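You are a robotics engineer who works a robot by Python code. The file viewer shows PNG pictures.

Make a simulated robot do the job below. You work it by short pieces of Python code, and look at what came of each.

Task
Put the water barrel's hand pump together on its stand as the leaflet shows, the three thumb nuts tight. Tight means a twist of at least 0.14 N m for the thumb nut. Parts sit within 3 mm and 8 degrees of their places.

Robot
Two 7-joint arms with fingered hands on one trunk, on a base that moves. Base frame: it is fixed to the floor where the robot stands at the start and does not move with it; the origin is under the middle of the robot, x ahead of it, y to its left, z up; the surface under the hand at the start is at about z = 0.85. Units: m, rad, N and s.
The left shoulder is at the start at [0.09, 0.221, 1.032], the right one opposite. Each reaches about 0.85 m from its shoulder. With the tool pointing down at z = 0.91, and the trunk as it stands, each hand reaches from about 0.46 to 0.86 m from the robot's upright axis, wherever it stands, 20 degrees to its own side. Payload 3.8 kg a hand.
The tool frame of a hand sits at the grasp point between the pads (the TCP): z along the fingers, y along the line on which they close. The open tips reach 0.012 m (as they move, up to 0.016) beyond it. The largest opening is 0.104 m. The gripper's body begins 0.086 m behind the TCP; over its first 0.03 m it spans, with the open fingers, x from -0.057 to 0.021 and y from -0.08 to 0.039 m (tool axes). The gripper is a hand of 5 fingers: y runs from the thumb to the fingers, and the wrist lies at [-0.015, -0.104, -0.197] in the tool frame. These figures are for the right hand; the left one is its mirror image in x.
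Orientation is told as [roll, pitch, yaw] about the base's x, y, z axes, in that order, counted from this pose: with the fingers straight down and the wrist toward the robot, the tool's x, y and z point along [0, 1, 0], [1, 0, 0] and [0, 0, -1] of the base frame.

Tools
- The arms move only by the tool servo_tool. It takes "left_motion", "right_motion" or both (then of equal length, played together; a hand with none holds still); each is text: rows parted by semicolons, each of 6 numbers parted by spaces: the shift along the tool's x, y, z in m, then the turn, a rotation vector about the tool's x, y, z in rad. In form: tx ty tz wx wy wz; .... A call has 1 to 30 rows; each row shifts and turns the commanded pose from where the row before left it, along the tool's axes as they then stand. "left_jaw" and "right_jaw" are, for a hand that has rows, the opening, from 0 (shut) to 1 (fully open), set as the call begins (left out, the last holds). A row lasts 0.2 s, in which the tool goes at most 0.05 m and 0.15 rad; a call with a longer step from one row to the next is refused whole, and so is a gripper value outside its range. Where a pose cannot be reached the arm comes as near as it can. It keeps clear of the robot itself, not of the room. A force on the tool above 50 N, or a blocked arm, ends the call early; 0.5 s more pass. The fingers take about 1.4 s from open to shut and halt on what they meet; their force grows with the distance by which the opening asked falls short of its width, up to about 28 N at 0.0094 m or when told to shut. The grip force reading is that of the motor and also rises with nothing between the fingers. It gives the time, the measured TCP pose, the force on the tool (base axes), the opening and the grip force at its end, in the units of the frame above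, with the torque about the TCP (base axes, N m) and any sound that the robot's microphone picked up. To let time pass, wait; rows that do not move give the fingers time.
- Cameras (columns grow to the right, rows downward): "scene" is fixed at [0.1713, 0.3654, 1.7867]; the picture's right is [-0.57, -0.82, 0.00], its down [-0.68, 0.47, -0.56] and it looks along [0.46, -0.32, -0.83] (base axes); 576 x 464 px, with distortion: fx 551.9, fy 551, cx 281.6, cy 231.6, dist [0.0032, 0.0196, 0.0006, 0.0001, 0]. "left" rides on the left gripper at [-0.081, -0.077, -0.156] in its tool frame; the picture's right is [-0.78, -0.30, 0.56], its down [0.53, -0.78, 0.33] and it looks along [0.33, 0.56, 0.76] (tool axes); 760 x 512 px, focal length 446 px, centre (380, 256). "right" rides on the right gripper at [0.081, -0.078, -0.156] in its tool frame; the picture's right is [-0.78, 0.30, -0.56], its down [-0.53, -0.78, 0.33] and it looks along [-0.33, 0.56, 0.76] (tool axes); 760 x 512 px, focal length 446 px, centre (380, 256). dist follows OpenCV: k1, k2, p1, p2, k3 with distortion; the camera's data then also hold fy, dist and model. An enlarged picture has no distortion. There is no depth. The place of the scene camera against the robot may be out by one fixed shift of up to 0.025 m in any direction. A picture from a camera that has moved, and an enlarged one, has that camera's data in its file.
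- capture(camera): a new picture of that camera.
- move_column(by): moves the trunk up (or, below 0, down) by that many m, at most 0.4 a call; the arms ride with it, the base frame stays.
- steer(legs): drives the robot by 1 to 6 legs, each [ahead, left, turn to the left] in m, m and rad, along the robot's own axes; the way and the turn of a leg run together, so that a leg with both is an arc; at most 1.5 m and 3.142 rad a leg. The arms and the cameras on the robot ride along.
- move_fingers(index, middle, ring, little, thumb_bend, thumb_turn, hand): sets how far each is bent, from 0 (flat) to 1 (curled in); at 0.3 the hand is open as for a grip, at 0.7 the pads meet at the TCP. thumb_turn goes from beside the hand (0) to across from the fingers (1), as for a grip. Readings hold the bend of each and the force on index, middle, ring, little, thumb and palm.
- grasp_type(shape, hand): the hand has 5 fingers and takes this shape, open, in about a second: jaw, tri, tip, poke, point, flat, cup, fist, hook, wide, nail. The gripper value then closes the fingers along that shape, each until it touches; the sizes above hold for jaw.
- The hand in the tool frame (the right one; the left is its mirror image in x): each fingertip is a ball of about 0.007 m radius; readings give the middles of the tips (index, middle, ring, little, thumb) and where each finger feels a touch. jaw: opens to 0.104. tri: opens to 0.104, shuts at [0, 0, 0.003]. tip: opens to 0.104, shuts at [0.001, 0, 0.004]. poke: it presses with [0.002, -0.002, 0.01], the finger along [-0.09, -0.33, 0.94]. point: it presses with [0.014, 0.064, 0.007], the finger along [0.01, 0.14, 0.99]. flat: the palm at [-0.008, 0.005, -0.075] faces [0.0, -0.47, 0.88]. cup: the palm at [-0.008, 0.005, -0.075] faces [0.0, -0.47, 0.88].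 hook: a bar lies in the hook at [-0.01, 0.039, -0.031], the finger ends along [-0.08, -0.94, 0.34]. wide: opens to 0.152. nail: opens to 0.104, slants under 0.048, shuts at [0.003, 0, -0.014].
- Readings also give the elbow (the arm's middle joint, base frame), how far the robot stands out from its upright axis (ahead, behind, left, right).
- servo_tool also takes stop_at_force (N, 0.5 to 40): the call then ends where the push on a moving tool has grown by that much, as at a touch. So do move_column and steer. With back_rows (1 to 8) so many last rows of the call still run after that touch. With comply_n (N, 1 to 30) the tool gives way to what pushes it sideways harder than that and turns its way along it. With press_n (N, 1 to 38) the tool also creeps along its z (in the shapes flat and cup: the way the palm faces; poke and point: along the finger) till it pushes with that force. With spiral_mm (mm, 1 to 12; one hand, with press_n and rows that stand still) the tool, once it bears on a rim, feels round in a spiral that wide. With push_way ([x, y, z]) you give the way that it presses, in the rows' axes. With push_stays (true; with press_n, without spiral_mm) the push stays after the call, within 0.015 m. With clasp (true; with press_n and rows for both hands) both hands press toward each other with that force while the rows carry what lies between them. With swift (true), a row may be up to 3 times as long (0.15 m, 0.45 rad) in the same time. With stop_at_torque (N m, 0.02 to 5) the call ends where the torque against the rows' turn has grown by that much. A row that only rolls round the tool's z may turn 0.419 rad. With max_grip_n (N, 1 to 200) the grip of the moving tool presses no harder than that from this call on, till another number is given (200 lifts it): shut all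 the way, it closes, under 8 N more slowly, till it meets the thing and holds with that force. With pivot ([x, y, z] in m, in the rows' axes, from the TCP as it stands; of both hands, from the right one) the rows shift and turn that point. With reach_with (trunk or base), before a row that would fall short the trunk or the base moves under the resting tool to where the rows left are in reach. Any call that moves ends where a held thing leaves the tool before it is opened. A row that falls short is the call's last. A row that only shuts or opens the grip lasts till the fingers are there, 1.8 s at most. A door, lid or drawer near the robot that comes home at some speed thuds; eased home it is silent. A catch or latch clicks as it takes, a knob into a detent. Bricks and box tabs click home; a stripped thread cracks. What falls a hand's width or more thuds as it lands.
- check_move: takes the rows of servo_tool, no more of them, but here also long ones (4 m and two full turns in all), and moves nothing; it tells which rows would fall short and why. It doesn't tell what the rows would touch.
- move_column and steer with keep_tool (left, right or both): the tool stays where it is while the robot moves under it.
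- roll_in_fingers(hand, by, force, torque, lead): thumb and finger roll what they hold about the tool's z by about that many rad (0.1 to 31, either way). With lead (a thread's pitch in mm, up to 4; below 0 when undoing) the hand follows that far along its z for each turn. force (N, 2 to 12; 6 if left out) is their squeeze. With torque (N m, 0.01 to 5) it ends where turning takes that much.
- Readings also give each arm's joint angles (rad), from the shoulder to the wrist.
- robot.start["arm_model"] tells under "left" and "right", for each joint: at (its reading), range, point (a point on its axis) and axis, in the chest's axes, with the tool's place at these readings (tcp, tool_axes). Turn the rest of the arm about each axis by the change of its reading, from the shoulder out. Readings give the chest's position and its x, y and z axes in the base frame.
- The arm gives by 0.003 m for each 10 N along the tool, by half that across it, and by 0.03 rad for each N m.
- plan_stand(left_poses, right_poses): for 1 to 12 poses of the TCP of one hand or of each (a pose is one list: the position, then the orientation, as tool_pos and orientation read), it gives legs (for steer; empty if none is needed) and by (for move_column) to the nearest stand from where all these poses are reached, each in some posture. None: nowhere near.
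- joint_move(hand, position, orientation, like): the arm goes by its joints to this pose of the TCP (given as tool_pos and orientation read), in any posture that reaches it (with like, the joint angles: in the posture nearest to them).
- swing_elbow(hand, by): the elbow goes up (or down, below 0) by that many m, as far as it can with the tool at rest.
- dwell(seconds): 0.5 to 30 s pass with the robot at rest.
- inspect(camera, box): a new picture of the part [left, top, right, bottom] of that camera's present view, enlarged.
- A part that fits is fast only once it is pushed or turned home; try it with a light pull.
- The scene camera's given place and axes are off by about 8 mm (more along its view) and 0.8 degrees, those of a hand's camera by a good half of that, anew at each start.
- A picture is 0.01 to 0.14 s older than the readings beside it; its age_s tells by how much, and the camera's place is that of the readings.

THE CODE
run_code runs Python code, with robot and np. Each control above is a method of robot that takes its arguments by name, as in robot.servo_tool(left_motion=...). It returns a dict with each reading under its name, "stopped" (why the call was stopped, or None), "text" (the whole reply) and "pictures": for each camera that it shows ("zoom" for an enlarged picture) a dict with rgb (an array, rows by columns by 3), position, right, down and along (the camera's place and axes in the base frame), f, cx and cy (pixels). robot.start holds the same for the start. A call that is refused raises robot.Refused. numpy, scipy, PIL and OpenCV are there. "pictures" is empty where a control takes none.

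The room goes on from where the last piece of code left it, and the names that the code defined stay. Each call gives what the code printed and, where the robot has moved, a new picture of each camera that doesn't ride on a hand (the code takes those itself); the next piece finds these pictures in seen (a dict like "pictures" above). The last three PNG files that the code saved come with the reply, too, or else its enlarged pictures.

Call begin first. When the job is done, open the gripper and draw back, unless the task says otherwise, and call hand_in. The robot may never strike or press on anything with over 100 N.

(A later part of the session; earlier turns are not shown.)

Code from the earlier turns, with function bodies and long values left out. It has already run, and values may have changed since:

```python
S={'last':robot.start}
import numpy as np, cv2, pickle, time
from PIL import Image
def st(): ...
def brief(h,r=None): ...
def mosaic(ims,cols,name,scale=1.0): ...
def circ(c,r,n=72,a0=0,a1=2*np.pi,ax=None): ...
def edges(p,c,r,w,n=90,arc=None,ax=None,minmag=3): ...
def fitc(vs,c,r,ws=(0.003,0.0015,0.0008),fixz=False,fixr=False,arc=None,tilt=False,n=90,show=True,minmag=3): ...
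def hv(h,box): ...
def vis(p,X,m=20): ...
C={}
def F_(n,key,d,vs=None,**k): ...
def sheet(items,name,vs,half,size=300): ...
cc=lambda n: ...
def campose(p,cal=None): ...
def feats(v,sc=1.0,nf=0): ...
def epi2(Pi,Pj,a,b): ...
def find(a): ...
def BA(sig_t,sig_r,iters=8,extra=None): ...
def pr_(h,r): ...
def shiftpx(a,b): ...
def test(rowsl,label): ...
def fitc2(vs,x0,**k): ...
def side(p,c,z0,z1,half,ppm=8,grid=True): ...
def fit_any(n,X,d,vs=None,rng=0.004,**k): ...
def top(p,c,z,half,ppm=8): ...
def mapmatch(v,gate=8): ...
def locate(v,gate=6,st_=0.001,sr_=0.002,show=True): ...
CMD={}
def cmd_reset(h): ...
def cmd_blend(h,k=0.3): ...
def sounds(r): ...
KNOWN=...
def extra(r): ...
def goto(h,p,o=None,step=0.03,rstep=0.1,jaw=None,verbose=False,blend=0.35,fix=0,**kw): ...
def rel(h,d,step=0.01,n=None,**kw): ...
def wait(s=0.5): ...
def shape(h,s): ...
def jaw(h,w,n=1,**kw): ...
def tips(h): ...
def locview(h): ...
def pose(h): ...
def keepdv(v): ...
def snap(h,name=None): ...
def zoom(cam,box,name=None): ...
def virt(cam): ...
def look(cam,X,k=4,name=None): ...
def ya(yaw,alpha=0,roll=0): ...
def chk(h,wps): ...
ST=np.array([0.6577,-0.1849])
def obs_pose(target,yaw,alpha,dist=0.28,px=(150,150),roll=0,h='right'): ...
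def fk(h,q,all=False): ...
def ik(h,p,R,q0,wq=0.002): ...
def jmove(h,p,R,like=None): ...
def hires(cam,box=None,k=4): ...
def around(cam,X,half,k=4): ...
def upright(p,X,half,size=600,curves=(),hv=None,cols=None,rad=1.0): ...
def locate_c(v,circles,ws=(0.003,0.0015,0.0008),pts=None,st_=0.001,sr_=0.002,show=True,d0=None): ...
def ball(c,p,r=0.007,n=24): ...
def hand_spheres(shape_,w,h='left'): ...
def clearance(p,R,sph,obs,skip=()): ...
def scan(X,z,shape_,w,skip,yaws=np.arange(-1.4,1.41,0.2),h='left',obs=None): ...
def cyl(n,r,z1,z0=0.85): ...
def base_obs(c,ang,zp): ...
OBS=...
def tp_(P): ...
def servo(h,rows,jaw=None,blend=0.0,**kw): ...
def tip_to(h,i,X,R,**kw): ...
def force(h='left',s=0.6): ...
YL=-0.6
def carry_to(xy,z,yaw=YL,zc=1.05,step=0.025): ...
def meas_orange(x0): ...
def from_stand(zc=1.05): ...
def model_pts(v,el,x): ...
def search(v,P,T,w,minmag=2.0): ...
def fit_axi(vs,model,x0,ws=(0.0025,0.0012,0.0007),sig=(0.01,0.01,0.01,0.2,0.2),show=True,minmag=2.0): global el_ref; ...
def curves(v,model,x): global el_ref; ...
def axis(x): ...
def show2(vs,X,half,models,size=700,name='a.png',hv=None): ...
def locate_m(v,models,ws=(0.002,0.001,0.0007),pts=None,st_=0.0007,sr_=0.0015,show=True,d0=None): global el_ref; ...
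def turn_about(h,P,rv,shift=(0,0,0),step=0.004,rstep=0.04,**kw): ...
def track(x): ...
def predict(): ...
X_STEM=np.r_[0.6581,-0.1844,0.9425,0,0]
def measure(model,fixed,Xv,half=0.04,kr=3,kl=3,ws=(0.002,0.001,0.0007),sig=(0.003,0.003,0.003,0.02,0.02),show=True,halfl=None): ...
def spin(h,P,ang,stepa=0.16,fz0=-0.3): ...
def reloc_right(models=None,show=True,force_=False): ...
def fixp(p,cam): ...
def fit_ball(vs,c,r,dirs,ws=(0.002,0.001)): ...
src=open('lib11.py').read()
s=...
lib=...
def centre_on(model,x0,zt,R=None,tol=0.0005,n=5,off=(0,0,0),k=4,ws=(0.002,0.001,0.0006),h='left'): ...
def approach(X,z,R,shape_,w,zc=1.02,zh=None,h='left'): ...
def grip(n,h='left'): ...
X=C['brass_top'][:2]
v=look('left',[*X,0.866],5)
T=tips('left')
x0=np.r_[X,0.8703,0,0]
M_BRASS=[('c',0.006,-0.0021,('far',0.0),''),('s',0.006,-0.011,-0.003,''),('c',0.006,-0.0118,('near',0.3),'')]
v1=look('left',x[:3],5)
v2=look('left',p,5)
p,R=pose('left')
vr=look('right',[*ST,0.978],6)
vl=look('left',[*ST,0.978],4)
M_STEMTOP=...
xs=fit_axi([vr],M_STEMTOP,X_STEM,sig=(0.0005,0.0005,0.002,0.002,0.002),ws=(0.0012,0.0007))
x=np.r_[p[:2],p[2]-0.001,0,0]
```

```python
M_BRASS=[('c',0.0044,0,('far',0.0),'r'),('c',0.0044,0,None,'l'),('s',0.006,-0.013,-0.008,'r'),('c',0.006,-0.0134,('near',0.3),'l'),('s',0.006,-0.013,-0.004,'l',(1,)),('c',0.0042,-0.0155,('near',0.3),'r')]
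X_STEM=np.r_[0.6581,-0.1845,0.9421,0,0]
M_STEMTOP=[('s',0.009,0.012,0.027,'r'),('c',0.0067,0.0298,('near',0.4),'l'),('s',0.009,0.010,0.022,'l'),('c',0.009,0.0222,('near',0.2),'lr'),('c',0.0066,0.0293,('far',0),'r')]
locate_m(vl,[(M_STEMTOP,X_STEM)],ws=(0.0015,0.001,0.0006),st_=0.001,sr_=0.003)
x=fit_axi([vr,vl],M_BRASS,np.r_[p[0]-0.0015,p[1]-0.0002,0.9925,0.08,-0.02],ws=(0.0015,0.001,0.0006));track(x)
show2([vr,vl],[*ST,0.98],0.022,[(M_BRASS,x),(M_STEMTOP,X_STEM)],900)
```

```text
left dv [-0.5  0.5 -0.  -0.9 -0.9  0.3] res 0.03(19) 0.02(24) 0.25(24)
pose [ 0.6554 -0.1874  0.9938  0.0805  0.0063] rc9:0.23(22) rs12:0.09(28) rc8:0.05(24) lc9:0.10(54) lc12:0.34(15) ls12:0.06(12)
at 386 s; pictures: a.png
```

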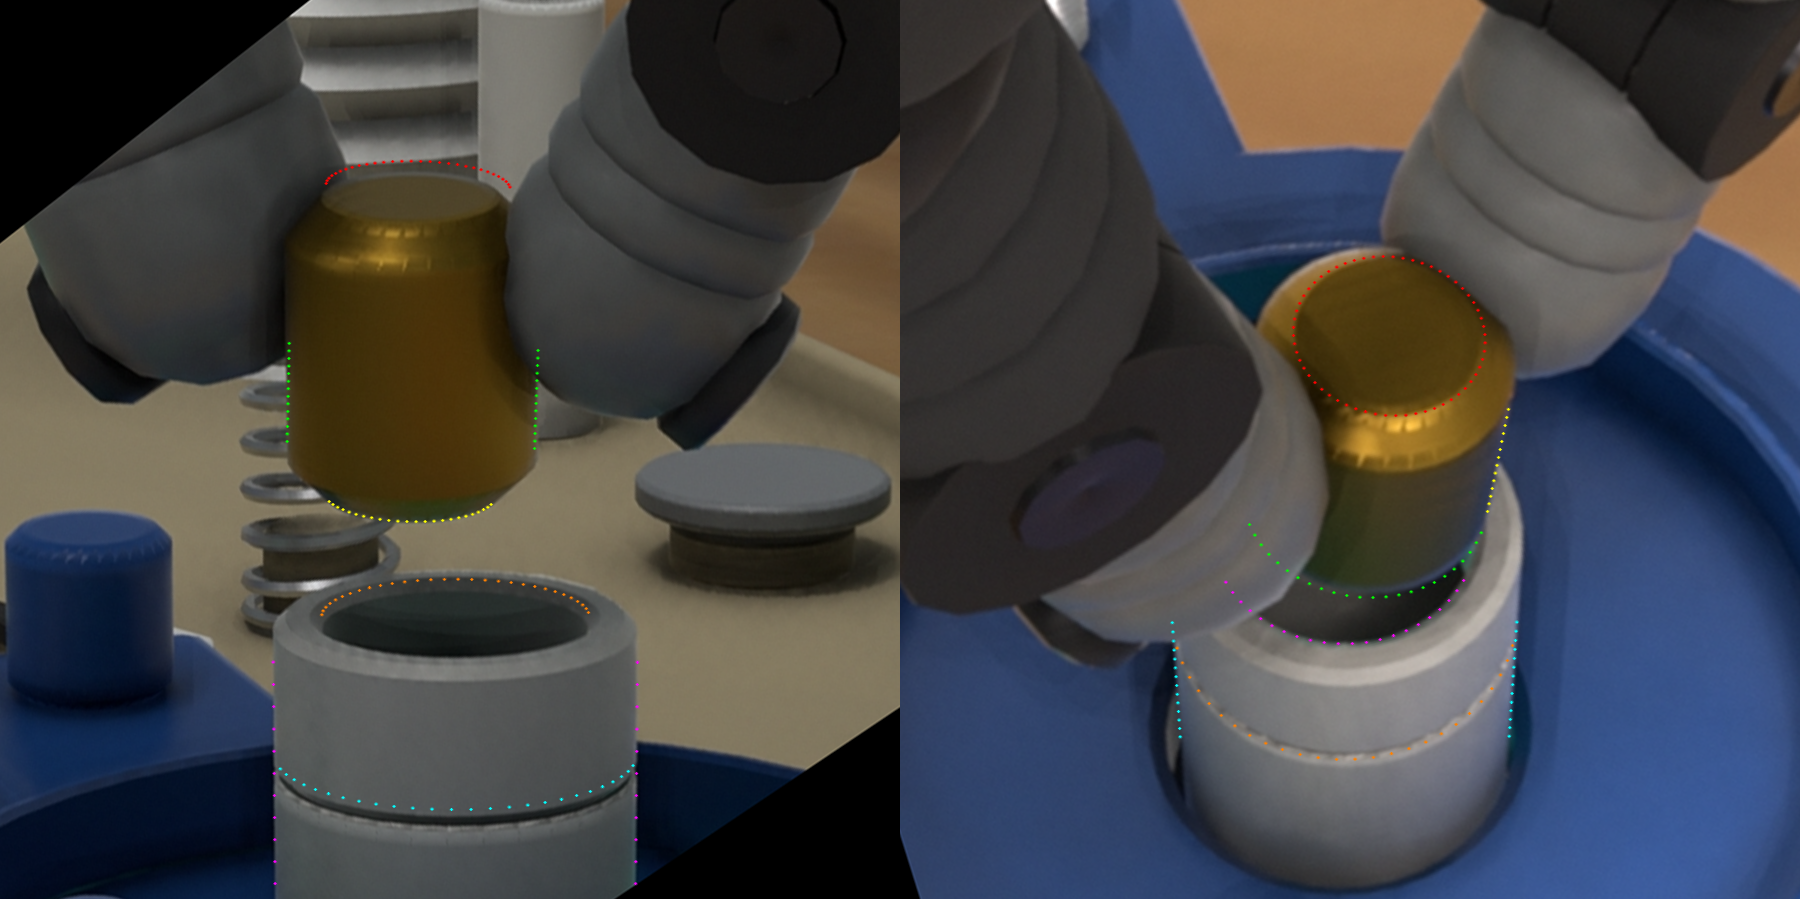

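```python
lib=r'''
def measure(model,fixed,Xv,half=None,kr=6,kl=4,ws=(0.002,0.001,0.0006),sig=(0.003,0.003,0.003,0.02,0.02),show=True,halfl=None):
    reloc_right()
    vr=around('right',Xv,half,kr) if half else look('right',Xv,kr)
    vl=around('left',Xv,halfl or half,kl) if (half or halfl) else look('left',Xv,kl)
    if fixed: locate_m(vl,fixed,show=show,ws=(0.002,0.001,0.0006),st_=0.001,sr_=0.002)
    x=fit_axi([vr,vl],model,predict(),ws=ws,sig=sig,show=show);track(x);S['v']=[vr,vl];return x
def align(model,fixed,dzb,target,tol=0.0005,ztol=0.0012,n=6,tilt_tol=0.025,Xv=None,**kw):
    """bring the held part's point dzb (along its axis) to target, upright"""
    target=np.array(target,float)
    for it in range(n):
        wait();x=measure(model,fixed,target+[0,0,0.004] if Xv is None else Xv,show=(it==0),**kw);b=x[:3]+axis(x)*dzb;e=target-b
        print('  err mm',np.round(e*1000,1),'tilt',np.round(x[3:],3))
        tl=np.linalg.norm(x[3:])>tilt_tol
        if (np.linalg.norm(e[:2])<tol and abs(e[2])<ztol and not tl) or it==n-1: break
        if abs(e[2])<ztol*0.7: e[2]=0
        m=np.linalg.norm(e);e=e*(0.85 if m>0.001 else 1.1)
        turn_about('left',b,[-x[3]*0.9,-x[4]*0.9,0] if tl else [0,0,0],e,step=0.003)
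    return x
def lower(d,f=2.0,step=0.0015,h='left'):
    z0=pose(h)[0][2];r=rel(h,[0,0,-d],step=step,stop_at_force=f);F=force(h)
    print('lowered %.1f mm'%((z0-pose(h)[0][2])*1000),'stopped' if r['stopped'] else 'free','F',F,'w',st()[h+'_width'],st()[h+'_finger forces']);return r
def extra(r):
    for k in r:
        if k not in KNOWN and 'mean' not in k and 'touch' not in k and not k.startswith('stopped in'): print('  >>',k,':',r[k])
'''
open('lib13.py','w').write(lib);exec(lib)
M_BRASS=[('c',0.0044,0,('far',0.0),'r'),('c',0.0044,0,None,'l'),('s',0.006,-0.0125,-0.008,'r'),('c',0.006,-0.0128,('near',0.3),'l'),('s',0.006,-0.012,-0.004,'l',(1,)),('c',0.0042,-0.015,('near',0.3),'r')]
x[2]-=0.0004;track(x)
FIXST=[(M_STEMTOP,X_STEM)]
turn_about('left',x[:3]-[0,0,0.015],[-x[3],-x[4],0],[0.0025,0.0015,0])
x=align(M_BRASS,FIXST,-0.015,[*X_STEM[:2],0.9745],n=6)
show2(S['v'],[*ST,0.977],0.022,[(M_BRASS,x)]+FIXST,700)
```

```text
right dv [ 0.  -1.  -1.3 -0.2 -0.   3.1] res 0.08(28)
left dv [-0.6 -0.1 -0.   0.  -0.4  0.1] res 0.04(20) 0.04(25) 0.25(25)
pose [ 0.6572 -0.1848  0.9948 -0.0122  0.0207] rc9:0.12(30) rs12:0.08(28) rc8:0.07(24) lc9:0.18(52) lc12:0.36(18) ls12:0.04(14)
  err mm [ 1.3  0.5 -5.3] tilt [-0.012  0.021]
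  err mm [-0.4 -1.2 -2.6] tilt [-0.009  0.035]
  err mm [-0.4 -0.   0.3] tilt [0.005 0.003]
at 390 s; pictures: scene, a.png
```

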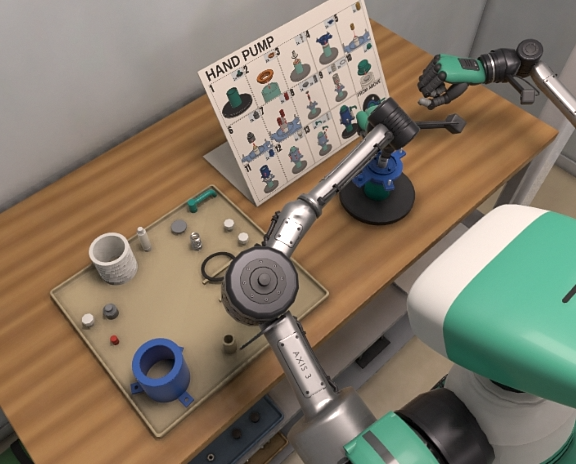

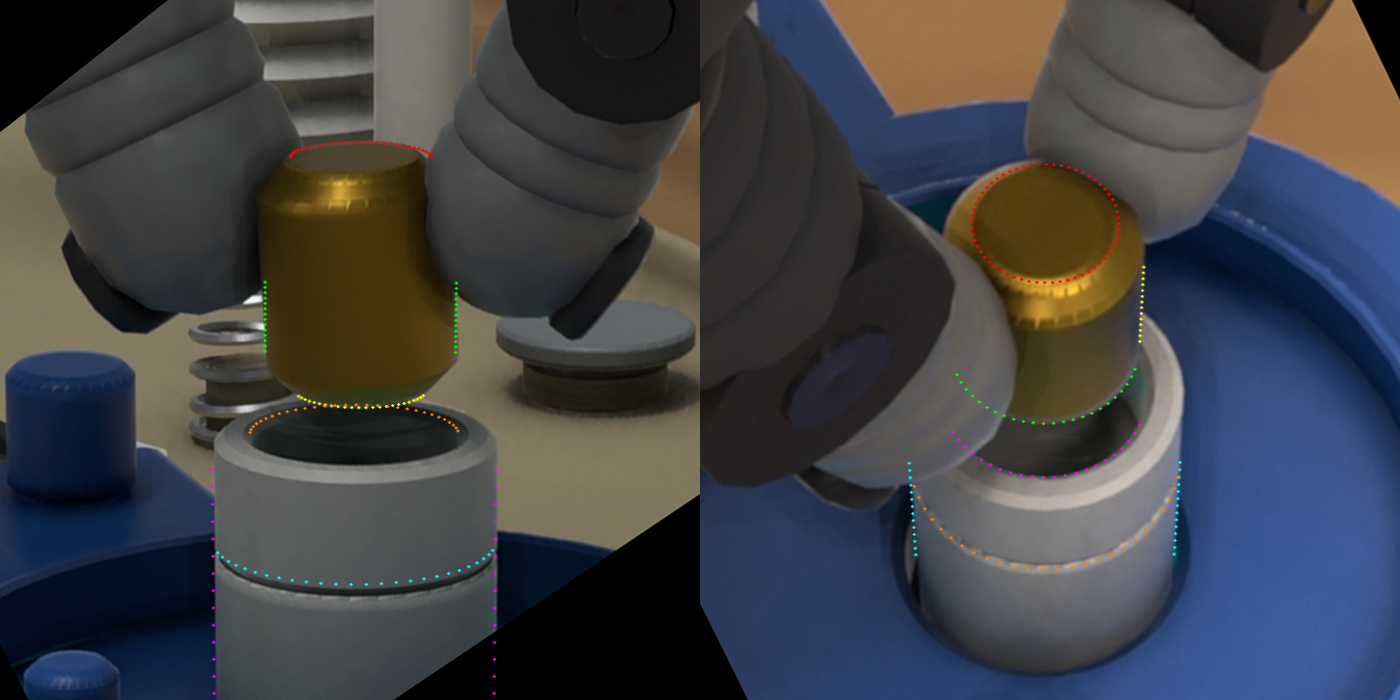

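```python
lower(0.008,f=1.5)
x=measure(M_BRASS,FIXST,[*ST,0.975]);print(x[:3]+axis(x)*-0.015-[*X_STEM[:2],0.972])
show2(S['v'],[*ST,0.975],0.022,[],600)
```

```text
lowered 9.4 mm free F [-0.34  0.55 -0.29] w 0.0061 [3.5, 0.0, 0.1, 0.0, 4.0, 0.0]
right dv [-0.1 -1.1 -1.4 -0.3 -0.   2.7] res 0.06(28)
left dv [-0.4  0.1 -0.1 -0.1 -0.2 -0. ] res 0.28(15) 0.02(17) 0.14(19)
pose [ 0.6582 -0.1853  0.9813 -0.0122  0.0065] rc9:0.04(30) rs12:0.17(21) lc9:0.14(53) lc12:0.10(16) ls12:0.19(12)
[ 0.     -0.001  -0.0057]
at 392 s; pictures: scene, a.png
```

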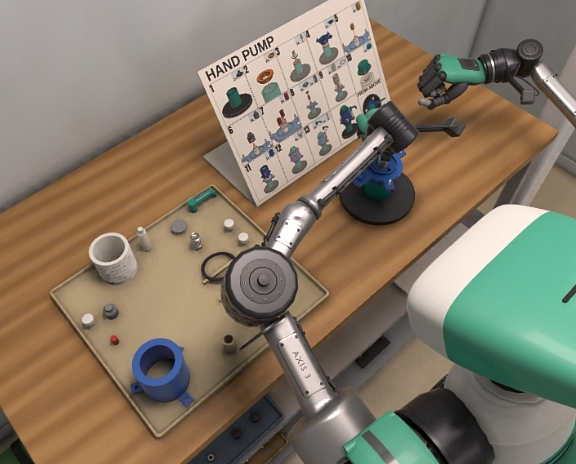

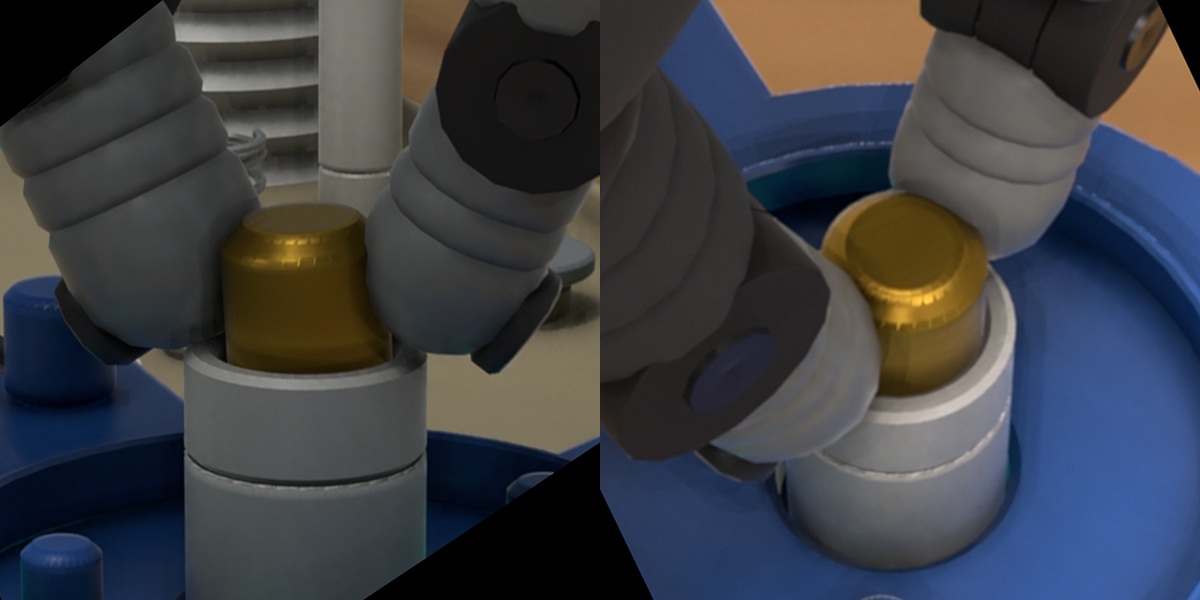

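```python
jaw('left',0.026);wait();rel('left',[0,0,0.03],step=0.008);wait();reloc_right()
vr=look('right',[*ST,0.972],6)
xb=fit_axi([vr],[('c',0.0044,0,('far',0.0),'r'),('s',0.006,-0.006,-0.003,'r')],np.r_[X_STEM[:2],0.979,0,0],sig=(0.001,0.001,0.003,0.02,0.02))
imA=upright(vr,[*ST,0.972],0.022,600)
X=C['gcap_top'][:2]
scan(X,0.873,'tri',0.038,['gcap'],np.arange(-0.9,0.9,0.3))
from_stand();approach(X,0.8735,ya(0.0),'tri',0.038)
M_GCAP=[('c',0.0069,0,('far',0.0),''),('c',0.012,-0.0085,None,''),('s',0.0122,-0.024,-0.012,'')]
x=centre_on(M_GCAP,np.r_[X,0.8835,0,0],0.8735,tol=0.0009,off=(0,-0.001,0),n=3)
mosaic([imA,np.array(Image.open('a.png'))],2,'a.png')
```

```text
pose [ 0.6581 -0.1851  0.9784 -0.0041  0.0005] rc9:0.02(30) rs12:0.08(28)
yaw -0.9 nutC 8 bellows 15 redB 22 | yaw -0.6 redB 15 bellows 16 nutC 17 | yaw -0.3 redB 12 bellows 15 nutC 24 | yaw -0.0 redB 15 bellows 17 nutC 22 | yaw 0.3 nutC 14 redB 23 bellows 24 | yaw 0.6 nutC 6 bellows 32 rim 32 | 
left pos [0.7188 0.3919 0.8724] rpy [ 0.    -0.003 -0.004] F [0.6, 0.2, -0.4] T [0.01, 0.01, 0.0] w 0.0369 grip 0.0 ff [0.1, 0.0, 0.0, 0.0, 0.0, 0.0] stop=None
pose [ 0.7177  0.3944  0.8836  0.     -0.0001] lc14:0.04(30) lc24:0.10(53) ls24:0.03(24)
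  err mm [2.  0.4 0.9]
  err mm [-0.4 -0.4  1.5]
  err mm [0.2 2.2 0. ]
at 414 s; pictures: scene, a.png
```

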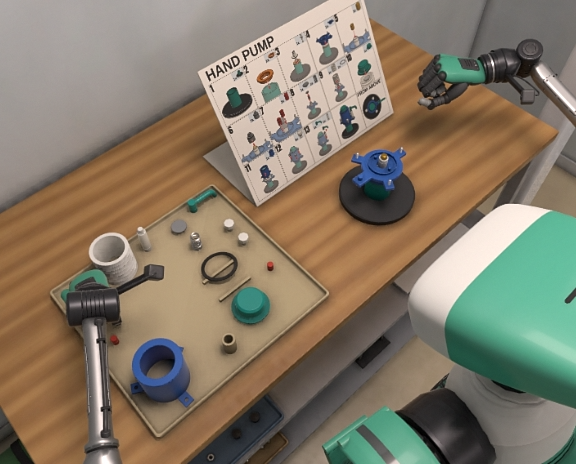

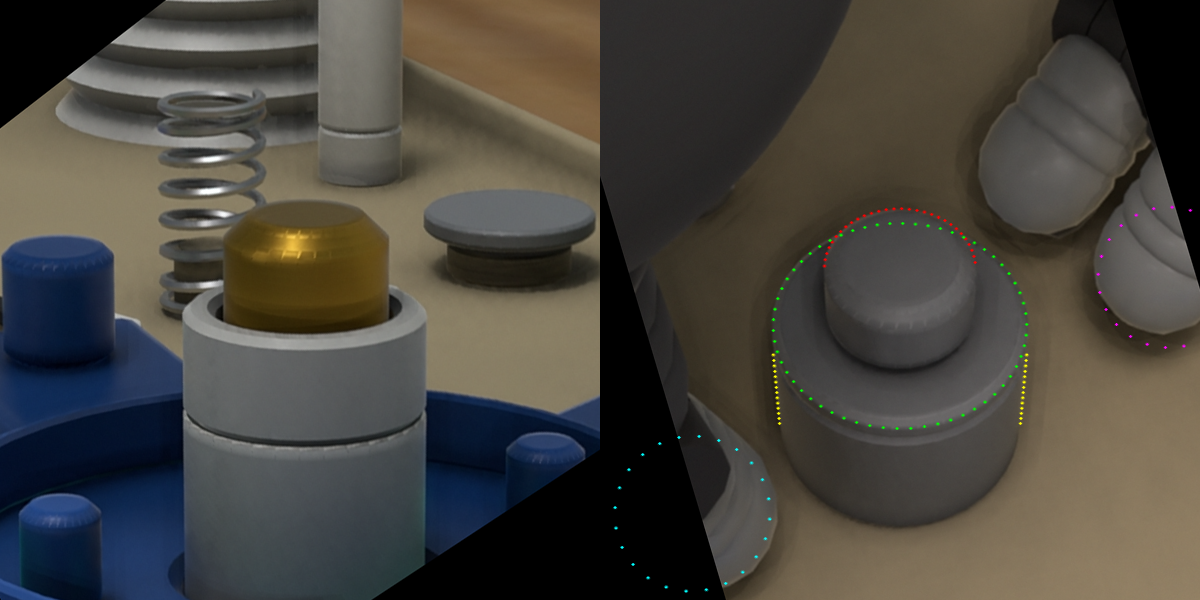

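```python
src=open('lib12.py').read();s=src[src.index('def centre_on'):src.index('def approach')].replace(",stop_at_force=2.5","");exec(s);open('lib13.py','a').write(s)
rel('left',[0.0002,0.0019,0])
x=centre_on(M_GCAP,np.r_[X,0.8835,0,0],0.8735,tol=0.0009,off=(0,-0.001,0),n=3)
grip(5);p,R=pose('left');track(x)
rel('left',[0,0,0.012],step=0.004);rel('left',[0,0,0.04],step=0.012);wait();print(brief('left'))
del OBS['gcap']
carry_to(ST,1.003,zc=1.05)
M_GCAP=[('c',0.0069,-0.0003,('far',0.0),'l'),('c',0.012,-0.0085,('near',0.0),'l'),('s',0.0122,-0.026,-0.02,'r'),('s',0.007,-0.007,-0.002,'r'),('c',0.012,-0.0268,('near',0.3),'lr'),('c',0.0065,0.0003,('far',0.0),'r')]
FIXST=[([('s',0.009,0.010,0.027,'r'),('s',0.009,0.008,0.02,'l'),('c',0.009,0.0218,('near',0.2),'lr')],X_STEM)]
x=measure(M_GCAP,FIXST,[*ST,0.988],kr=4,kl=3,sig=(0.003,0.003,0.003,0.05,0.05))
show2(S['v'],[*ST,0.988],0.033,[(M_GCAP,x)]+FIXST,800)
```

```text
pose [ 0.7166  0.3946  0.8834  0.     -0.0001] lc14:0.11(28) lc24:0.05(59) ls24:0.08(22)
  err mm [-2.6 -1.8  0.4]
  err mm [ 2.6  0.3 -0.6]
  err mm [-0.1 -1.7  0.8]
left pos [0.7211 0.3938 0.8728] rpy [ 0.    -0.003 -0.004] F [0.2, 0.6, 0.4] T [-0.06, 0.03, -0.03] w 0.0162 grip 3.1 ff [1.4, 2.6, 0.1, 0.0, 4.0, 0.0] stop=None tips [[-9.5, 14.5, 4.3], [9.9, 15.9, 4.2], [-0.3, -17.9, 3.1]] F [-0.02, 0.01, -0.04]
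left pos [0.7206 0.3917 0.9255] rpy [ 0.    -0.002 -0.005] F [0.2, 0.4, -0.2] T [-0.01, 0.03, 0.0] w 0.0161 grip 3.1 ff [1.4, 3.1, 0.1, 0.0, 4.3, 0.0] stop=None
left pos [ 0.6586 -0.1892  1.0051] rpy [-0.003 -0.002 -0.599] F [-0.4, -0.6, -0.7] T [0.0, 0.01, 0.0] w 0.0161 grip 3.8 ff [1.4, 2.9, 0.0, 0.0, 4.1, 0.1] stop=None
left dv [-1.7 -0.6  0.6  0.6 -1.5  0.3] res 0.03(26) 0.06(23)
pose [ 0.6571 -0.1849  1.0142  0.0413  0.0085] rs24:0.04(20) rs14:0.07(28) rc24:0.07(23) rc13:0.06(29) lc14:0.18(27) lc24:0.31(29) lc24:0.29(11)
at 434 s; pictures: scene, a.png
```

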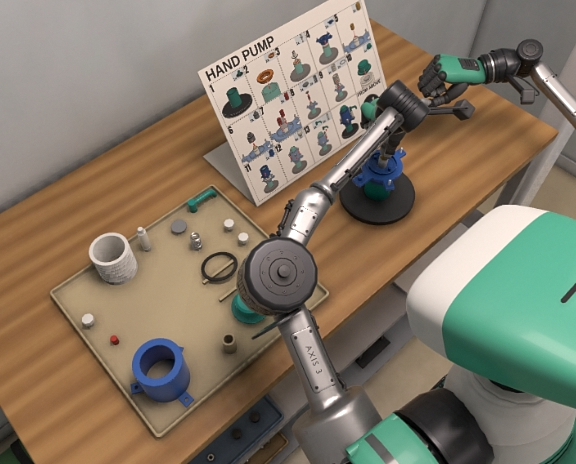

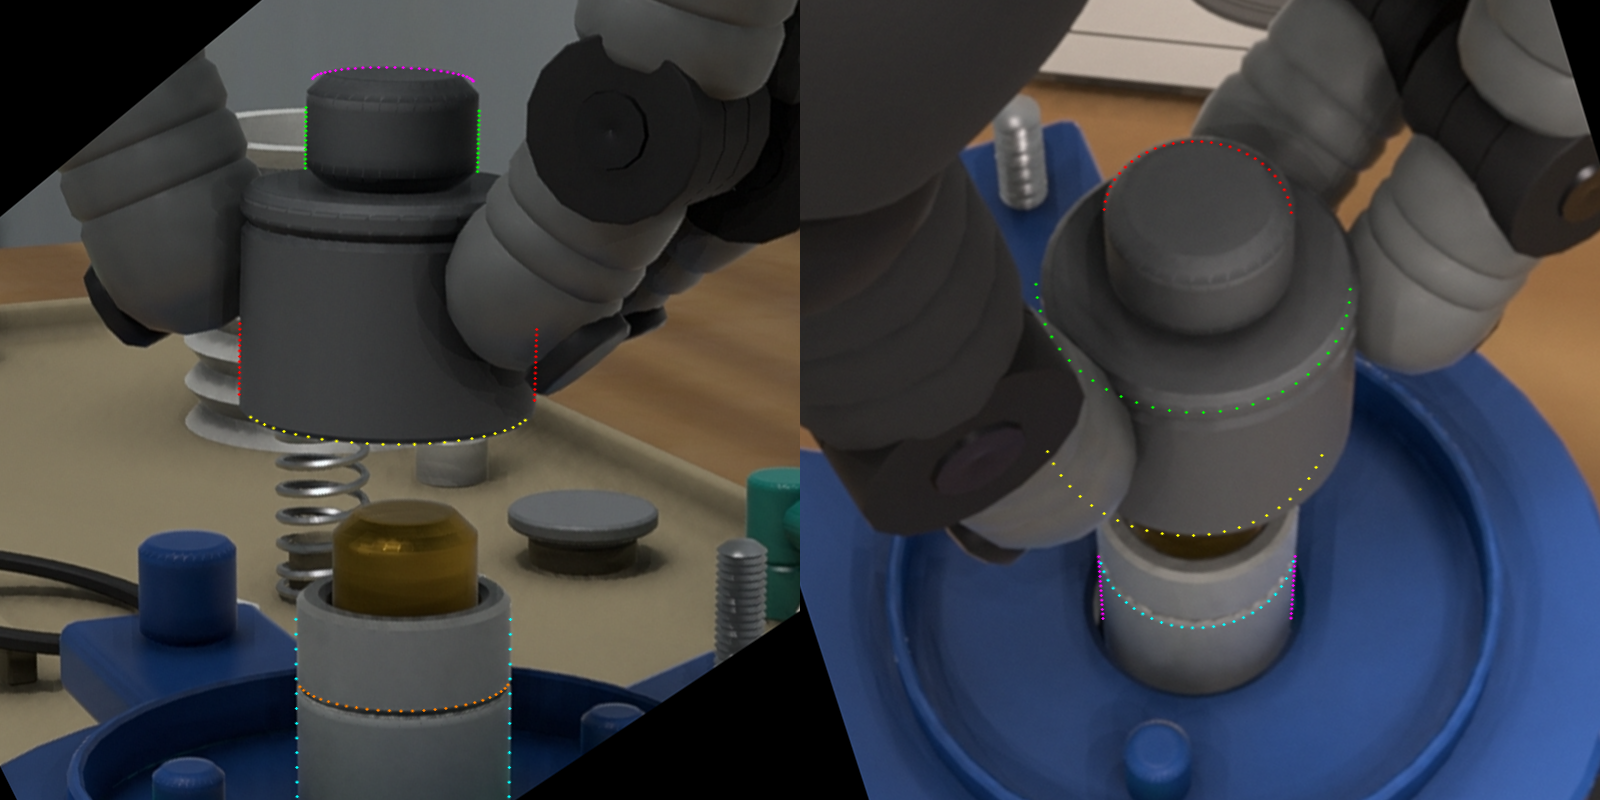

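```python
lib=r'''
def centre_on(model,x0,zt,tol=0.0006,n=8,off=(0,0,0),k=4,ws=(0.0025,0.001,0.0006),h='left',ztol=0.0012,half=0.028):
    G=[]
    for it in range(n):
        wait();p,Rt=pose(h);v=look(h,x0[:3]-[0,0,0.004],k);v['dv']=np.zeros(6)
        x=fit_axi([v],model,x0,ws=ws,sig=(0.004,0.004,0.0003,0.001,0.001),show=(it==0))
        q=p+Rt@np.array(off);e=np.r_[x[:2]-q[:2],zt-q[2]];print(np.round(e*1000,1),end=' ')
        if (np.linalg.norm(e[:2])<tol and abs(e[2])<ztol) or it==n-1: break
        G.append(CMD[h][0]+e);w=0.7**np.arange(len(G))[::-1];g=(np.array(G)*w[:,None]).sum(0)/w.sum()
        d=g-CMD[h][0];m=np.linalg.norm(d)
        if m<0.0008: d=d+e/np.linalg.norm(e)*(0.0008-m)
        rel(h,d)
    print()
    T=tips(h);Image.fromarray(upright(v,x[:3]-[0,0,0.005],half,600,curves(v,model,x)+[ball(T[i],v) for i in (0,4)])).save('a.png')
    return x
def align(model,fixed,dzb,target,tol=0.0006,ztol=0.0012,n=8,tilt_tol=0.025,Xv=None,h='left',**kw):
    target=np.array(target,float);G=[]
    for it in range(n):
        wait();x=measure(model,fixed,target+[0,0,0.004] if Xv is None else Xv,show=(it==0),**kw);b=x[:3]+axis(x)*dzb;e=target-b
        print('  err mm',np.round(e*1000,1),'tilt',np.round(x[3:],3))
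        tl=np.linalg.norm(x[3:])>tilt_tol
        if (np.linalg.norm(e[:2])<tol and abs(e[2])<ztol and not tl) or it==n-1: break
        if tl:
            G=[];turn_about(h,b,[-x[3]*0.9,-x[4]*0.9,0],e*[0.9,0.9,0.8],step=0.003);continue
        G.append(CMD[h][0]+e);w=0.7**np.arange(len(G))[::-1];g=(np.array(G)*w[:,None]).sum(0)/w.sum()
        d=g-CMD[h][0];m=np.linalg.norm(d)
        if m<0.0008: d=d+e/np.linalg.norm(e)*(0.0008-m)
        rel(h,d,step=0.003)
    return x
'''
open('lib14.py','w').write(lib);exec(lib)
turn_about('left',x[:3]-[0,0,0.027],[-0.025,-0.005,0],[0.0012,-0.0005,-0.004])
FIXST=[([('s',0.009,0.010,0.027,'r'),('s',0.009,0.008,0.016,'l'),('c',0.009,0.0218,('near',0.2),'r')],X_STEM),([('c',0.0284,0.0052,('near',0.2),'l')],np.r_[0.6584,-0.1846,0.9498,0,0])]
x=align(M_GCAP,FIXST,-0.027,[*X_STEM[:2],0.9752],Xv=[*ST,0.975],kr=4,kl=3,tilt_tol=0.035)
show2(S['v'],[*ST,0.978],0.033,[(M_GCAP,x)]+FIXST,600)
```

```text
left dv [ 0.2  1.2 -0.2 -1.2  0.1  0.2] res 0.14(23) 0.13(26)
pose [ 0.6576 -0.1868  1.0101  0.0068  0.0052] rs24:0.10(19) rs14:0.17(28) rc24:0.06(24) rc13:0.09(26) lc14:0.30(24) lc24:0.31(26) lc24:0.11(18)
  err mm [ 0.7  2.1 -7.9] tilt [0.007 0.005]
  err mm [-0.6 -0.8 -0. ] tilt [-0.021  0.011]
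  err mm [-0.2  0.6  0.8] tilt [-0.054  0.024]
  err mm [0.3 0.3 0.8] tilt [-0.022  0.008]
at 439 s; pictures: scene, a.png
```

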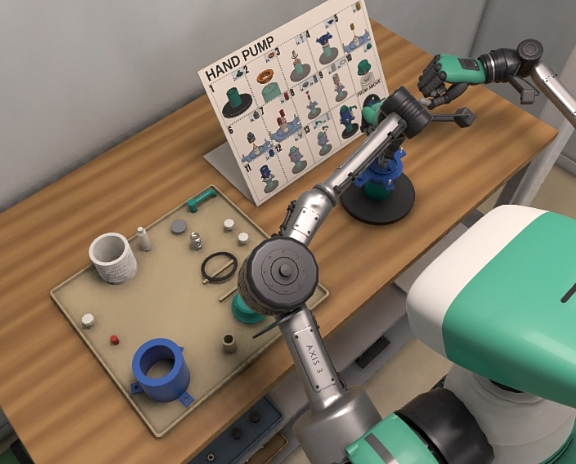

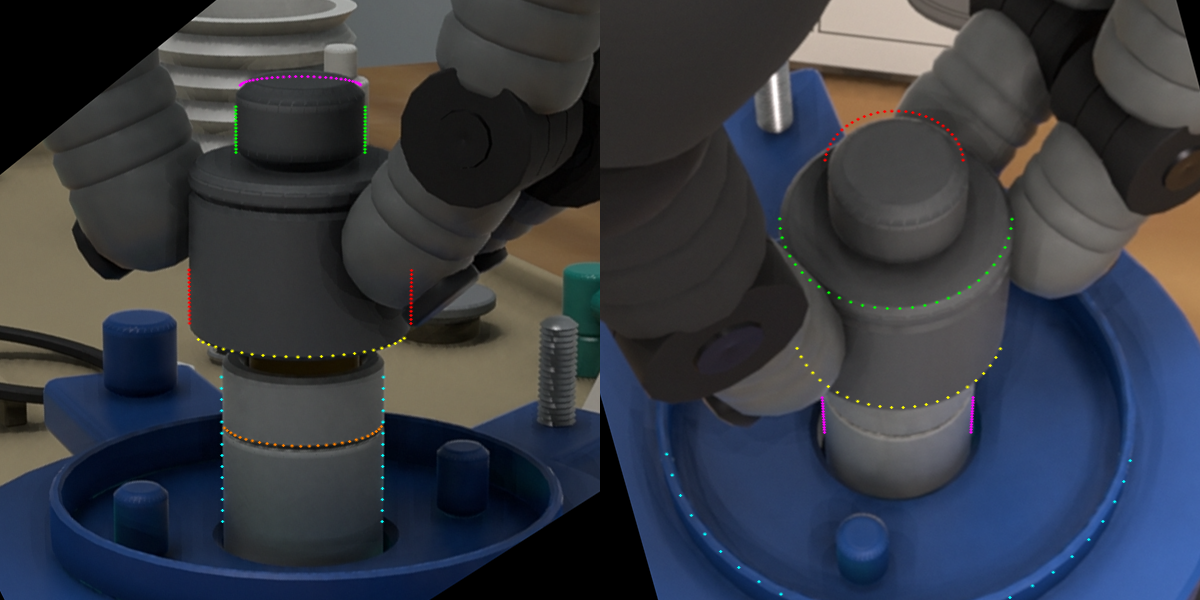

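```python
lower(0.015,f=2.0)
x=measure(M_GCAP,FIXST,[*ST,0.972],kr=4,kl=3);print('bottom',x[:3]+axis(x)*-0.027)
show2(S['v'],[*ST,0.972],0.033,[],600)
```

```text
>> heard : snap
lowered 11.4 mm stopped F [-0.48 -0.39  1.91] w 0.0174 [2.4, 2.8, 0.1, 0.1, 5.4, 0.0]
left dv [-0.1 -0.3 -0.2  0.2  0.  -0. ] res 0.15(3) 0.15(24)
pose [ 0.6584 -0.1839  0.9904 -0.0339  0.0129] rs24:0.04(16) rs14:0.11(28) rc24:0.08(24) rc13:0.42(21) lc14:0.35(22) lc24:0.14(28) lc24:0.27(18)
bottom [ 0.658  -0.1848  0.9634]
at 442 s; pictures: scene, a.png
```

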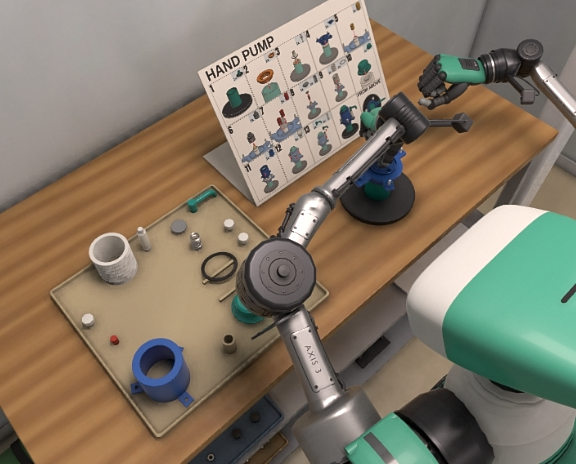

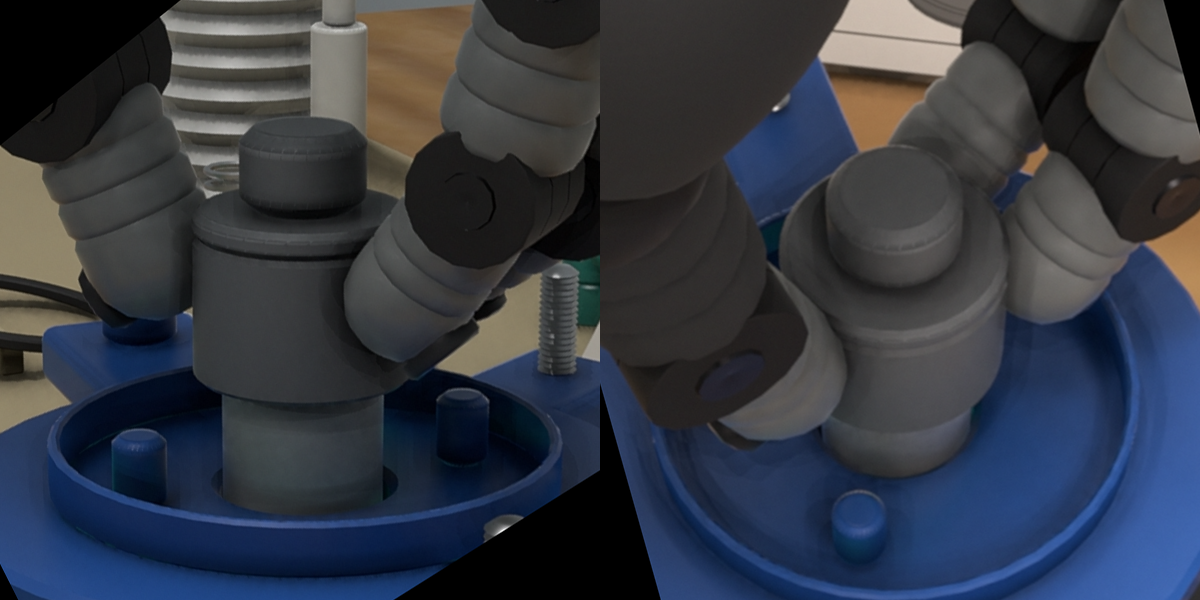

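```python
jaw('left',0.04);wait();rel('left',[0,0,0.045],step=0.008);wait();reloc_right()
vr=around('right',[*ST,0.965],0.06,3);vl=around('left',[*ST,0.955],0.07,3)
X_GCAP=fit_axi([vr],M_GCAP,np.r_[X_STEM[:2],0.9904,0,0],sig=(0.0005,0.0005,0.003,0.003,0.003))
def plate_pts(c,ang):
    u=lambda a,r,z: np.array([c[0]+r*np.cos(ang+np.radians(a)),c[1]+r*np.sin(ang+np.radians(a)),c[2]+z])
    return dict(pin1=u(90,0.02,0.007),pin2=u(270,0.02,0.007),s1=u(60,0.052,0.0),s2=u(180,0.052,0.0),s3=u(300,0.052,0.0),peg=u(0,0.06,0.0095))
PC=np.array([0.6584,-0.1846,0.9500]);ANG=np.radians(95)
def plate_curves(c,ang):
    P=plate_pts(c,ang);return [circ(P[k],0.003,16) for k in ('pin1','pin2')]+[np.vstack([circ(P[k]+[0,0,z],0.0025,12) for z in (0,0.014)]) for k in ('s1','s2','s3')]+[circ(P['peg'],0.005,20)]
FIXG=[([('s',0.0122,-0.026,-0.012,''),('c',0.0069,-0.0003,('far',0.0),'l')],X_GCAP),([('c',0.0284,0.0052,('near',0.2),'l')],np.r_[PC,0,0])]
locate_m(vl,FIXG)
mosaic([upright(v,[*ST,0.96],0.075,900,plate_curves(PC,ANG),hv=0.06) for v in (vr,vl)],2,'a.png')
```

```text
right dv [-0.  -1.1 -1.5 -0.2  0.1  2.6] res 0.06(28)
pose [ 0.6582 -0.1845  0.9908  0.0012  0.0021] rs24:0.05(28) rs14:0.21(28) rc24:0.06(24) rc13:0.11(23)
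left dv [-0.7 -0.7 -0.2  0.6 -0.5  0.1] res 0.03(28) 0.10(28) 0.28(26)
at 446 s; pictures: scene, a.png
```

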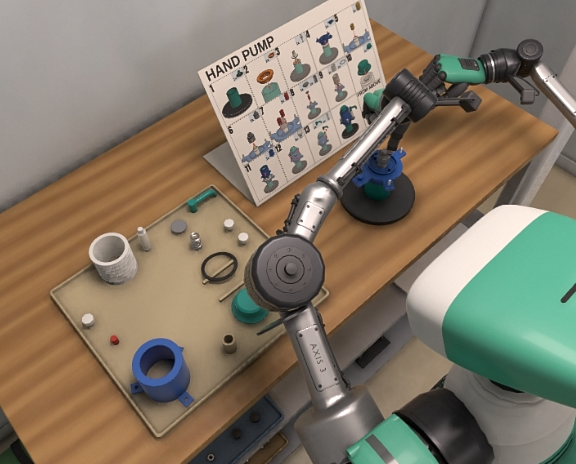

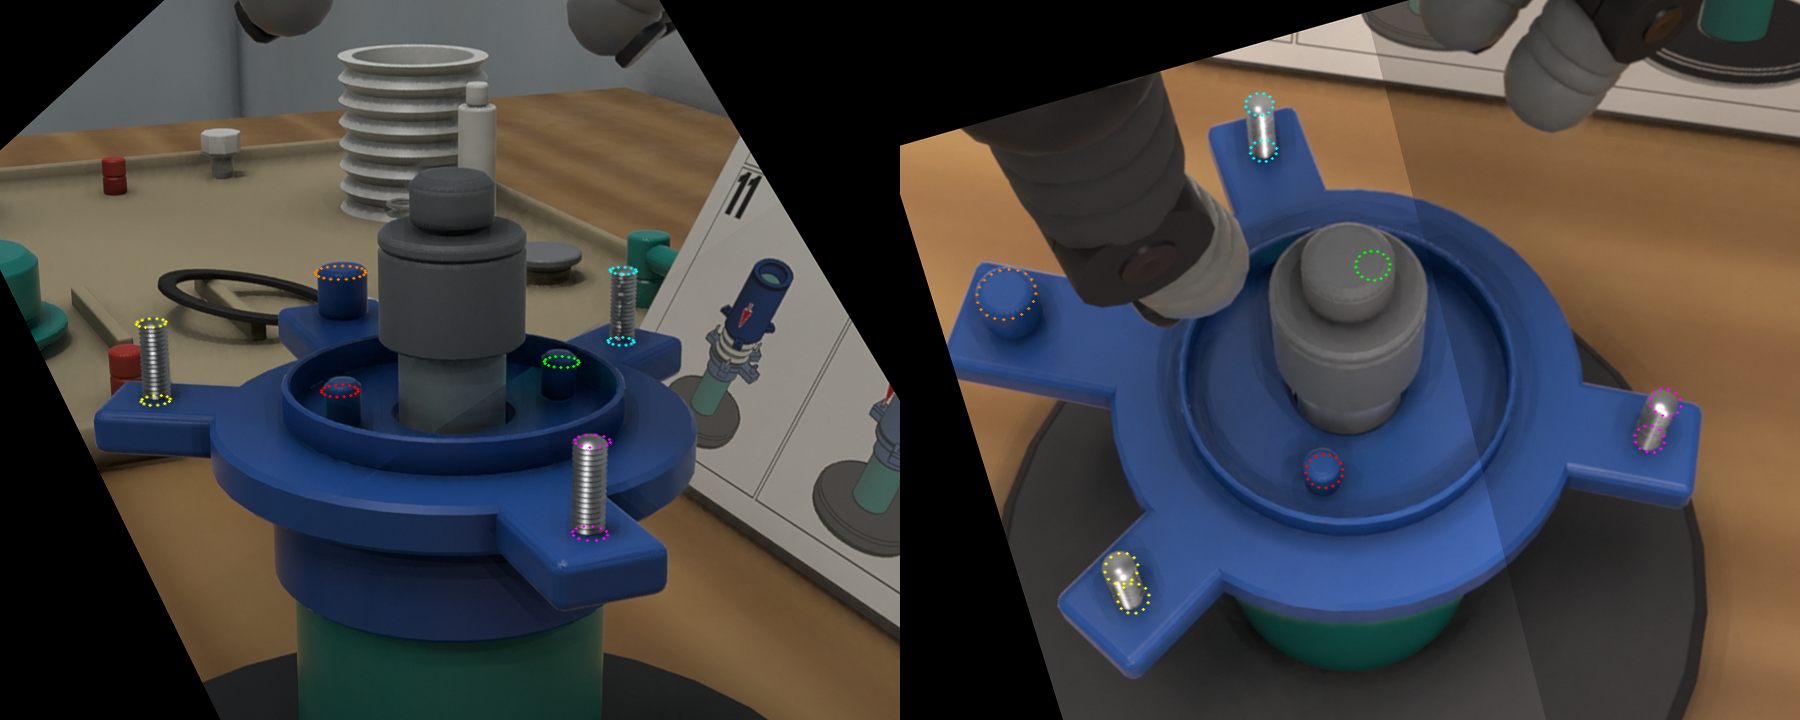

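```python
def push_arc(a0,a1,r=0.062,z=0.9478,yaw=YL,zup=1.03,f=3.0,h='left'):
    R=ya(yaw);t=np.array([-0.0015 if h=='left' else 0.0015,-0.0005,0.0033])
    P=lambda a,zz: np.array([ST[0]+r*np.cos(np.radians(a)),ST[1]+r*np.sin(np.radians(a)),zz])-R@t
    goto(h,P(a0,zup),R,step=0.02);wait();cmd_blend(h,0.4)
    goto(h,P(a0,z+0.025),step=0.012);rr=goto(h,P(a0,z),step=0.004,stop_at_force=2)
    if not rr['stopped']:
        n=int(np.ceil(abs(a1-a0)/3.0));p0=CMD[h][0];rows=[]
        for a in np.linspace(a0,a1,n+1)[1:]:
            q=P(a,z);rows.append(np.r_[CMD[h][1].T@(q-p0),0,0,0]);p0=q
        for i in range(0,len(rows),30):
            rr=servo(h,rows[i:i+30],stop_at_force=f)
            if rr['stopped']: print('STOPPED',brief(h));break
        T=tips(h)[0];an=np.degrees(np.arctan2(T[1]-ST[1],T[0]-ST[0]));print('finger at',an,np.hypot(*(T[:2]-ST)),T[2],force(h))
        goto(h,P(an-np.sign(a1-a0)*4,z),step=0.004)
    p=CMD[h][0];goto(h,[p[0],p[1],zup],step=0.012)
def view_plate(ang,c=None,name='a.png'):
    c=PC if c is None else c
    wait();reloc_right();vr=around('right',[*ST,0.965],0.06,3);vs=around('scene',[*ST,0.955],0.08,4)
    mosaic([upright(v,[*ST,0.96],0.075,800,plate_curves(c,ang),hv=0.06) for v in (vr,vs)],2,name);return vr,vs
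rel('left',[0,0,0.015]);shape('left','poke');wait()
push_arc(68,113)
goto('left',[0.66,0.08,1.05],[0,0,-0.2]);ANG=np.radians(130);vr,vs=view_plate(ANG)
```

```text
finger at 114.81406213840565 0.06246659827936379 0.9481042593529038 [ 0.31 -0.06  0.14]
at 463 s; pictures: scene, a.png
```

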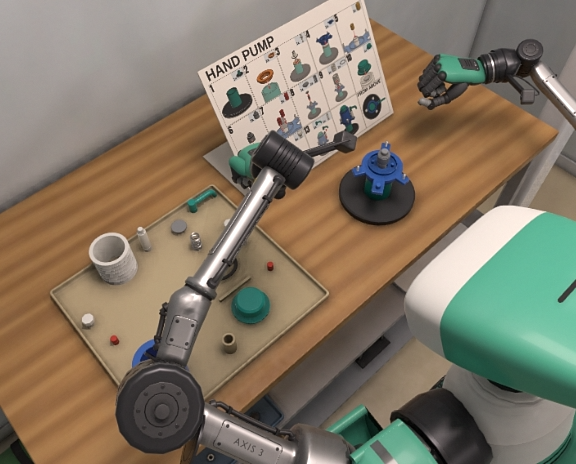

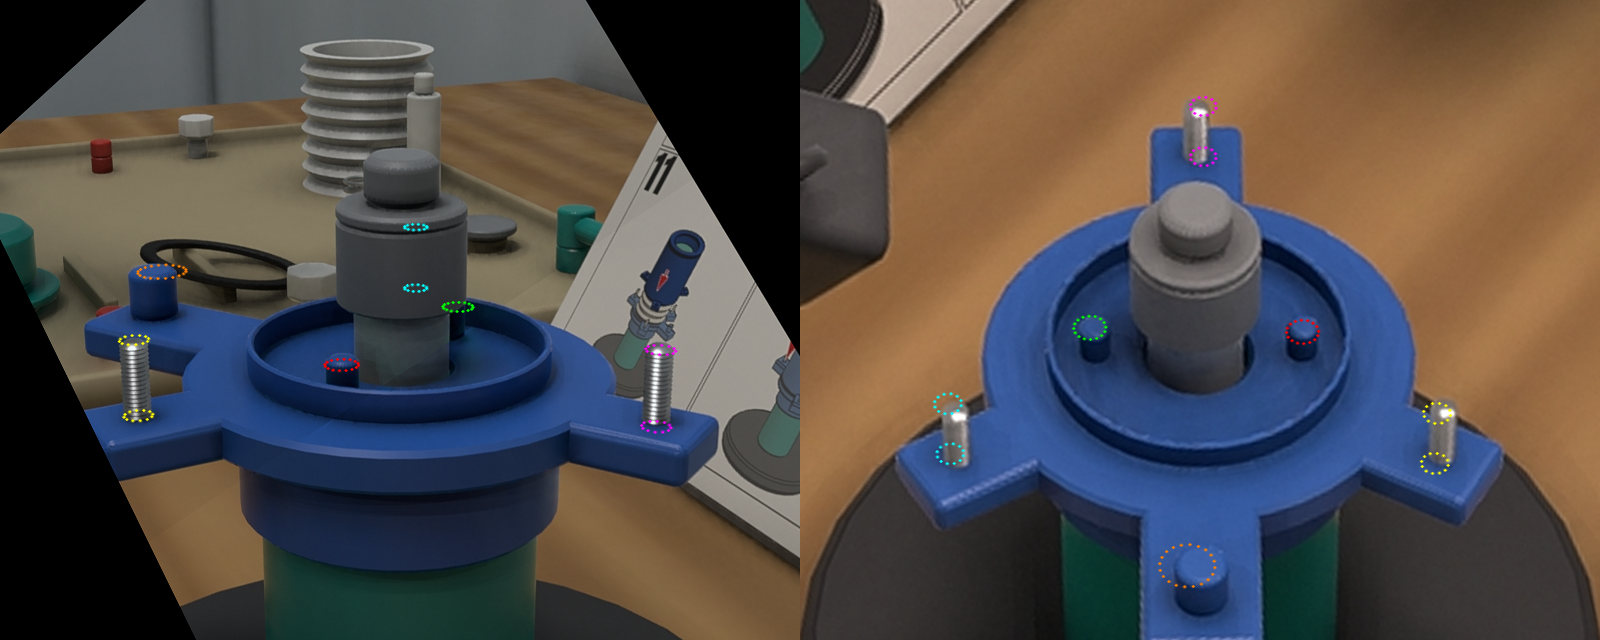

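```python
ANG=np.radians(131.5)
def pump_obs(c,ang,extra_=None):
    O={'plate':base_obs(np.array(c),ang,c[2])[:2]+base_obs(np.array(c),ang,c[2])[3:],'prim':[(c[0]+0.028*np.cos(t),c[1]+0.028*np.sin(t),0.0008,c[2],c[2]+0.0065) for t in np.arange(0,6.28,0.05)],
       'gcap':[(*X_GCAP[:2],0.0122,0.9635,0.9825),(*X_GCAP[:2],0.007,0.98,0.991),(*X_GCAP[:2],0.009,0.95,0.97)]}
    if extra_: O.update(extra_)
    return O
pin=plate_pts(PC,ANG)['pin1'];PIN=np.array([0,0,0.0035])
for roll in (0,0.15,0.26,0.35):
    for w in (0.009,0.018):
        R=ya(-0.85,0,roll);p=np.r_[pin[:2],0.964]-R@PIN
        print(roll,w,[(n,round(d*1000,1)) for d,n in clearance(p,R,hand_spheres('tip',w),pump_obs(PC,ANG))])
RR=0.26;R=ya(-0.85,0,RR);print(chk('left',[(np.r_[pin[:2],1.03],R),(np.r_[pin[:2],0.966],R)]),ik('left',np.r_[pin[:2],0.966],R,np.array(st()['left_joint angles']))[0])
X=C['redA_top'][:2];R=ya(-0.4,0,RR);p=np.r_[X,0.8705]-R@PIN
print([(n,round(d*1000,1)) for d,n in clearance(p,R,hand_spheres('tip',0.022),OBS,['redA'])[:3]])
approach(p,p[2]+0.0005,R,'tip',0.022)
M_RED=[('c',0.0058,-0.0002,None,''),('s',0.006,-0.016,-0.003,''),('c',0.006,-0.0168,('near',0.3),'')]
x=centre_on(M_RED,np.r_[X,0.8739,0,0],0.8705,off=PIN,k=5)
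```

```text
0 0.009 [('gcap', np.float64(0.6)), ('prim', np.float64(1.1)), ('plate', np.float64(6.5))]
0 0.018 [('prim', np.float64(0.2)), ('gcap', np.float64(0.6)), ('plate', np.float64(6.5))]
0.15 0.009 [('prim', np.float64(1.2)), ('gcap', np.float64(3.3)), ('plate', np.float64(6.5))]
0.15 0.018 [('prim', np.float64(0.2)), ('gcap', np.float64(4.6)), ('plate', np.float64(6.5))]
0.26 0.009 [('prim', np.float64(1.2)), ('gcap', np.float64(3.4)), ('plate', np.float64(6.5))]
0.26 0.018 [('prim', np.float64(0.2)), ('gcap', np.float64(5.9)), ('plate', np.float64(6.5))]
0.35 0.009 [('prim', np.float64(1.2)), ('gcap', np.float64(3.5)), ('plate', np.float64(6.5))]
0.35 0.018 [('prim', np.float64(0.2)), ('gcap', np.float64(6.0)), ('plate', np.float64(6.5))]
every row is in reach [ 2.2788 -0.0537 -1.6212  1.3696  1.4239 -1.1728  0.591 ]
[('rim', np.float64(16.9)), ('push', np.float64(32.4)), ('nutB', np.float64(44.2))]
left pos [0.6334 0.0985 0.8762] rpy [ 0.259  0.003 -0.404] F [-0.8, 0.4, 0.7] T [0.0, 0.01, 0.0] w 0.0197 grip 0.0 ff [0.1, 0.0, 0.0, 0.0, 0.0, 0.0] stop=None
pose [ 0.6332  0.1008  0.8739  0.0001 -0.    ] lc12:0.13(60) ls12:0.13(28) lc12:0.07(24)
[ 0.9 -0.3 -2.4] [-2.1  1.5 -0.3] [-0.  -0.7  1.1] [-2.3 -0.2  0.8] [ 1.2  0.2 -0.8] [ 1.1 -0.6  1. ] [ 1.2 -0.3 -0.9] [ 1.1 -0.2 -0.5]
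at 480 s; pictures: scene, a.png
```

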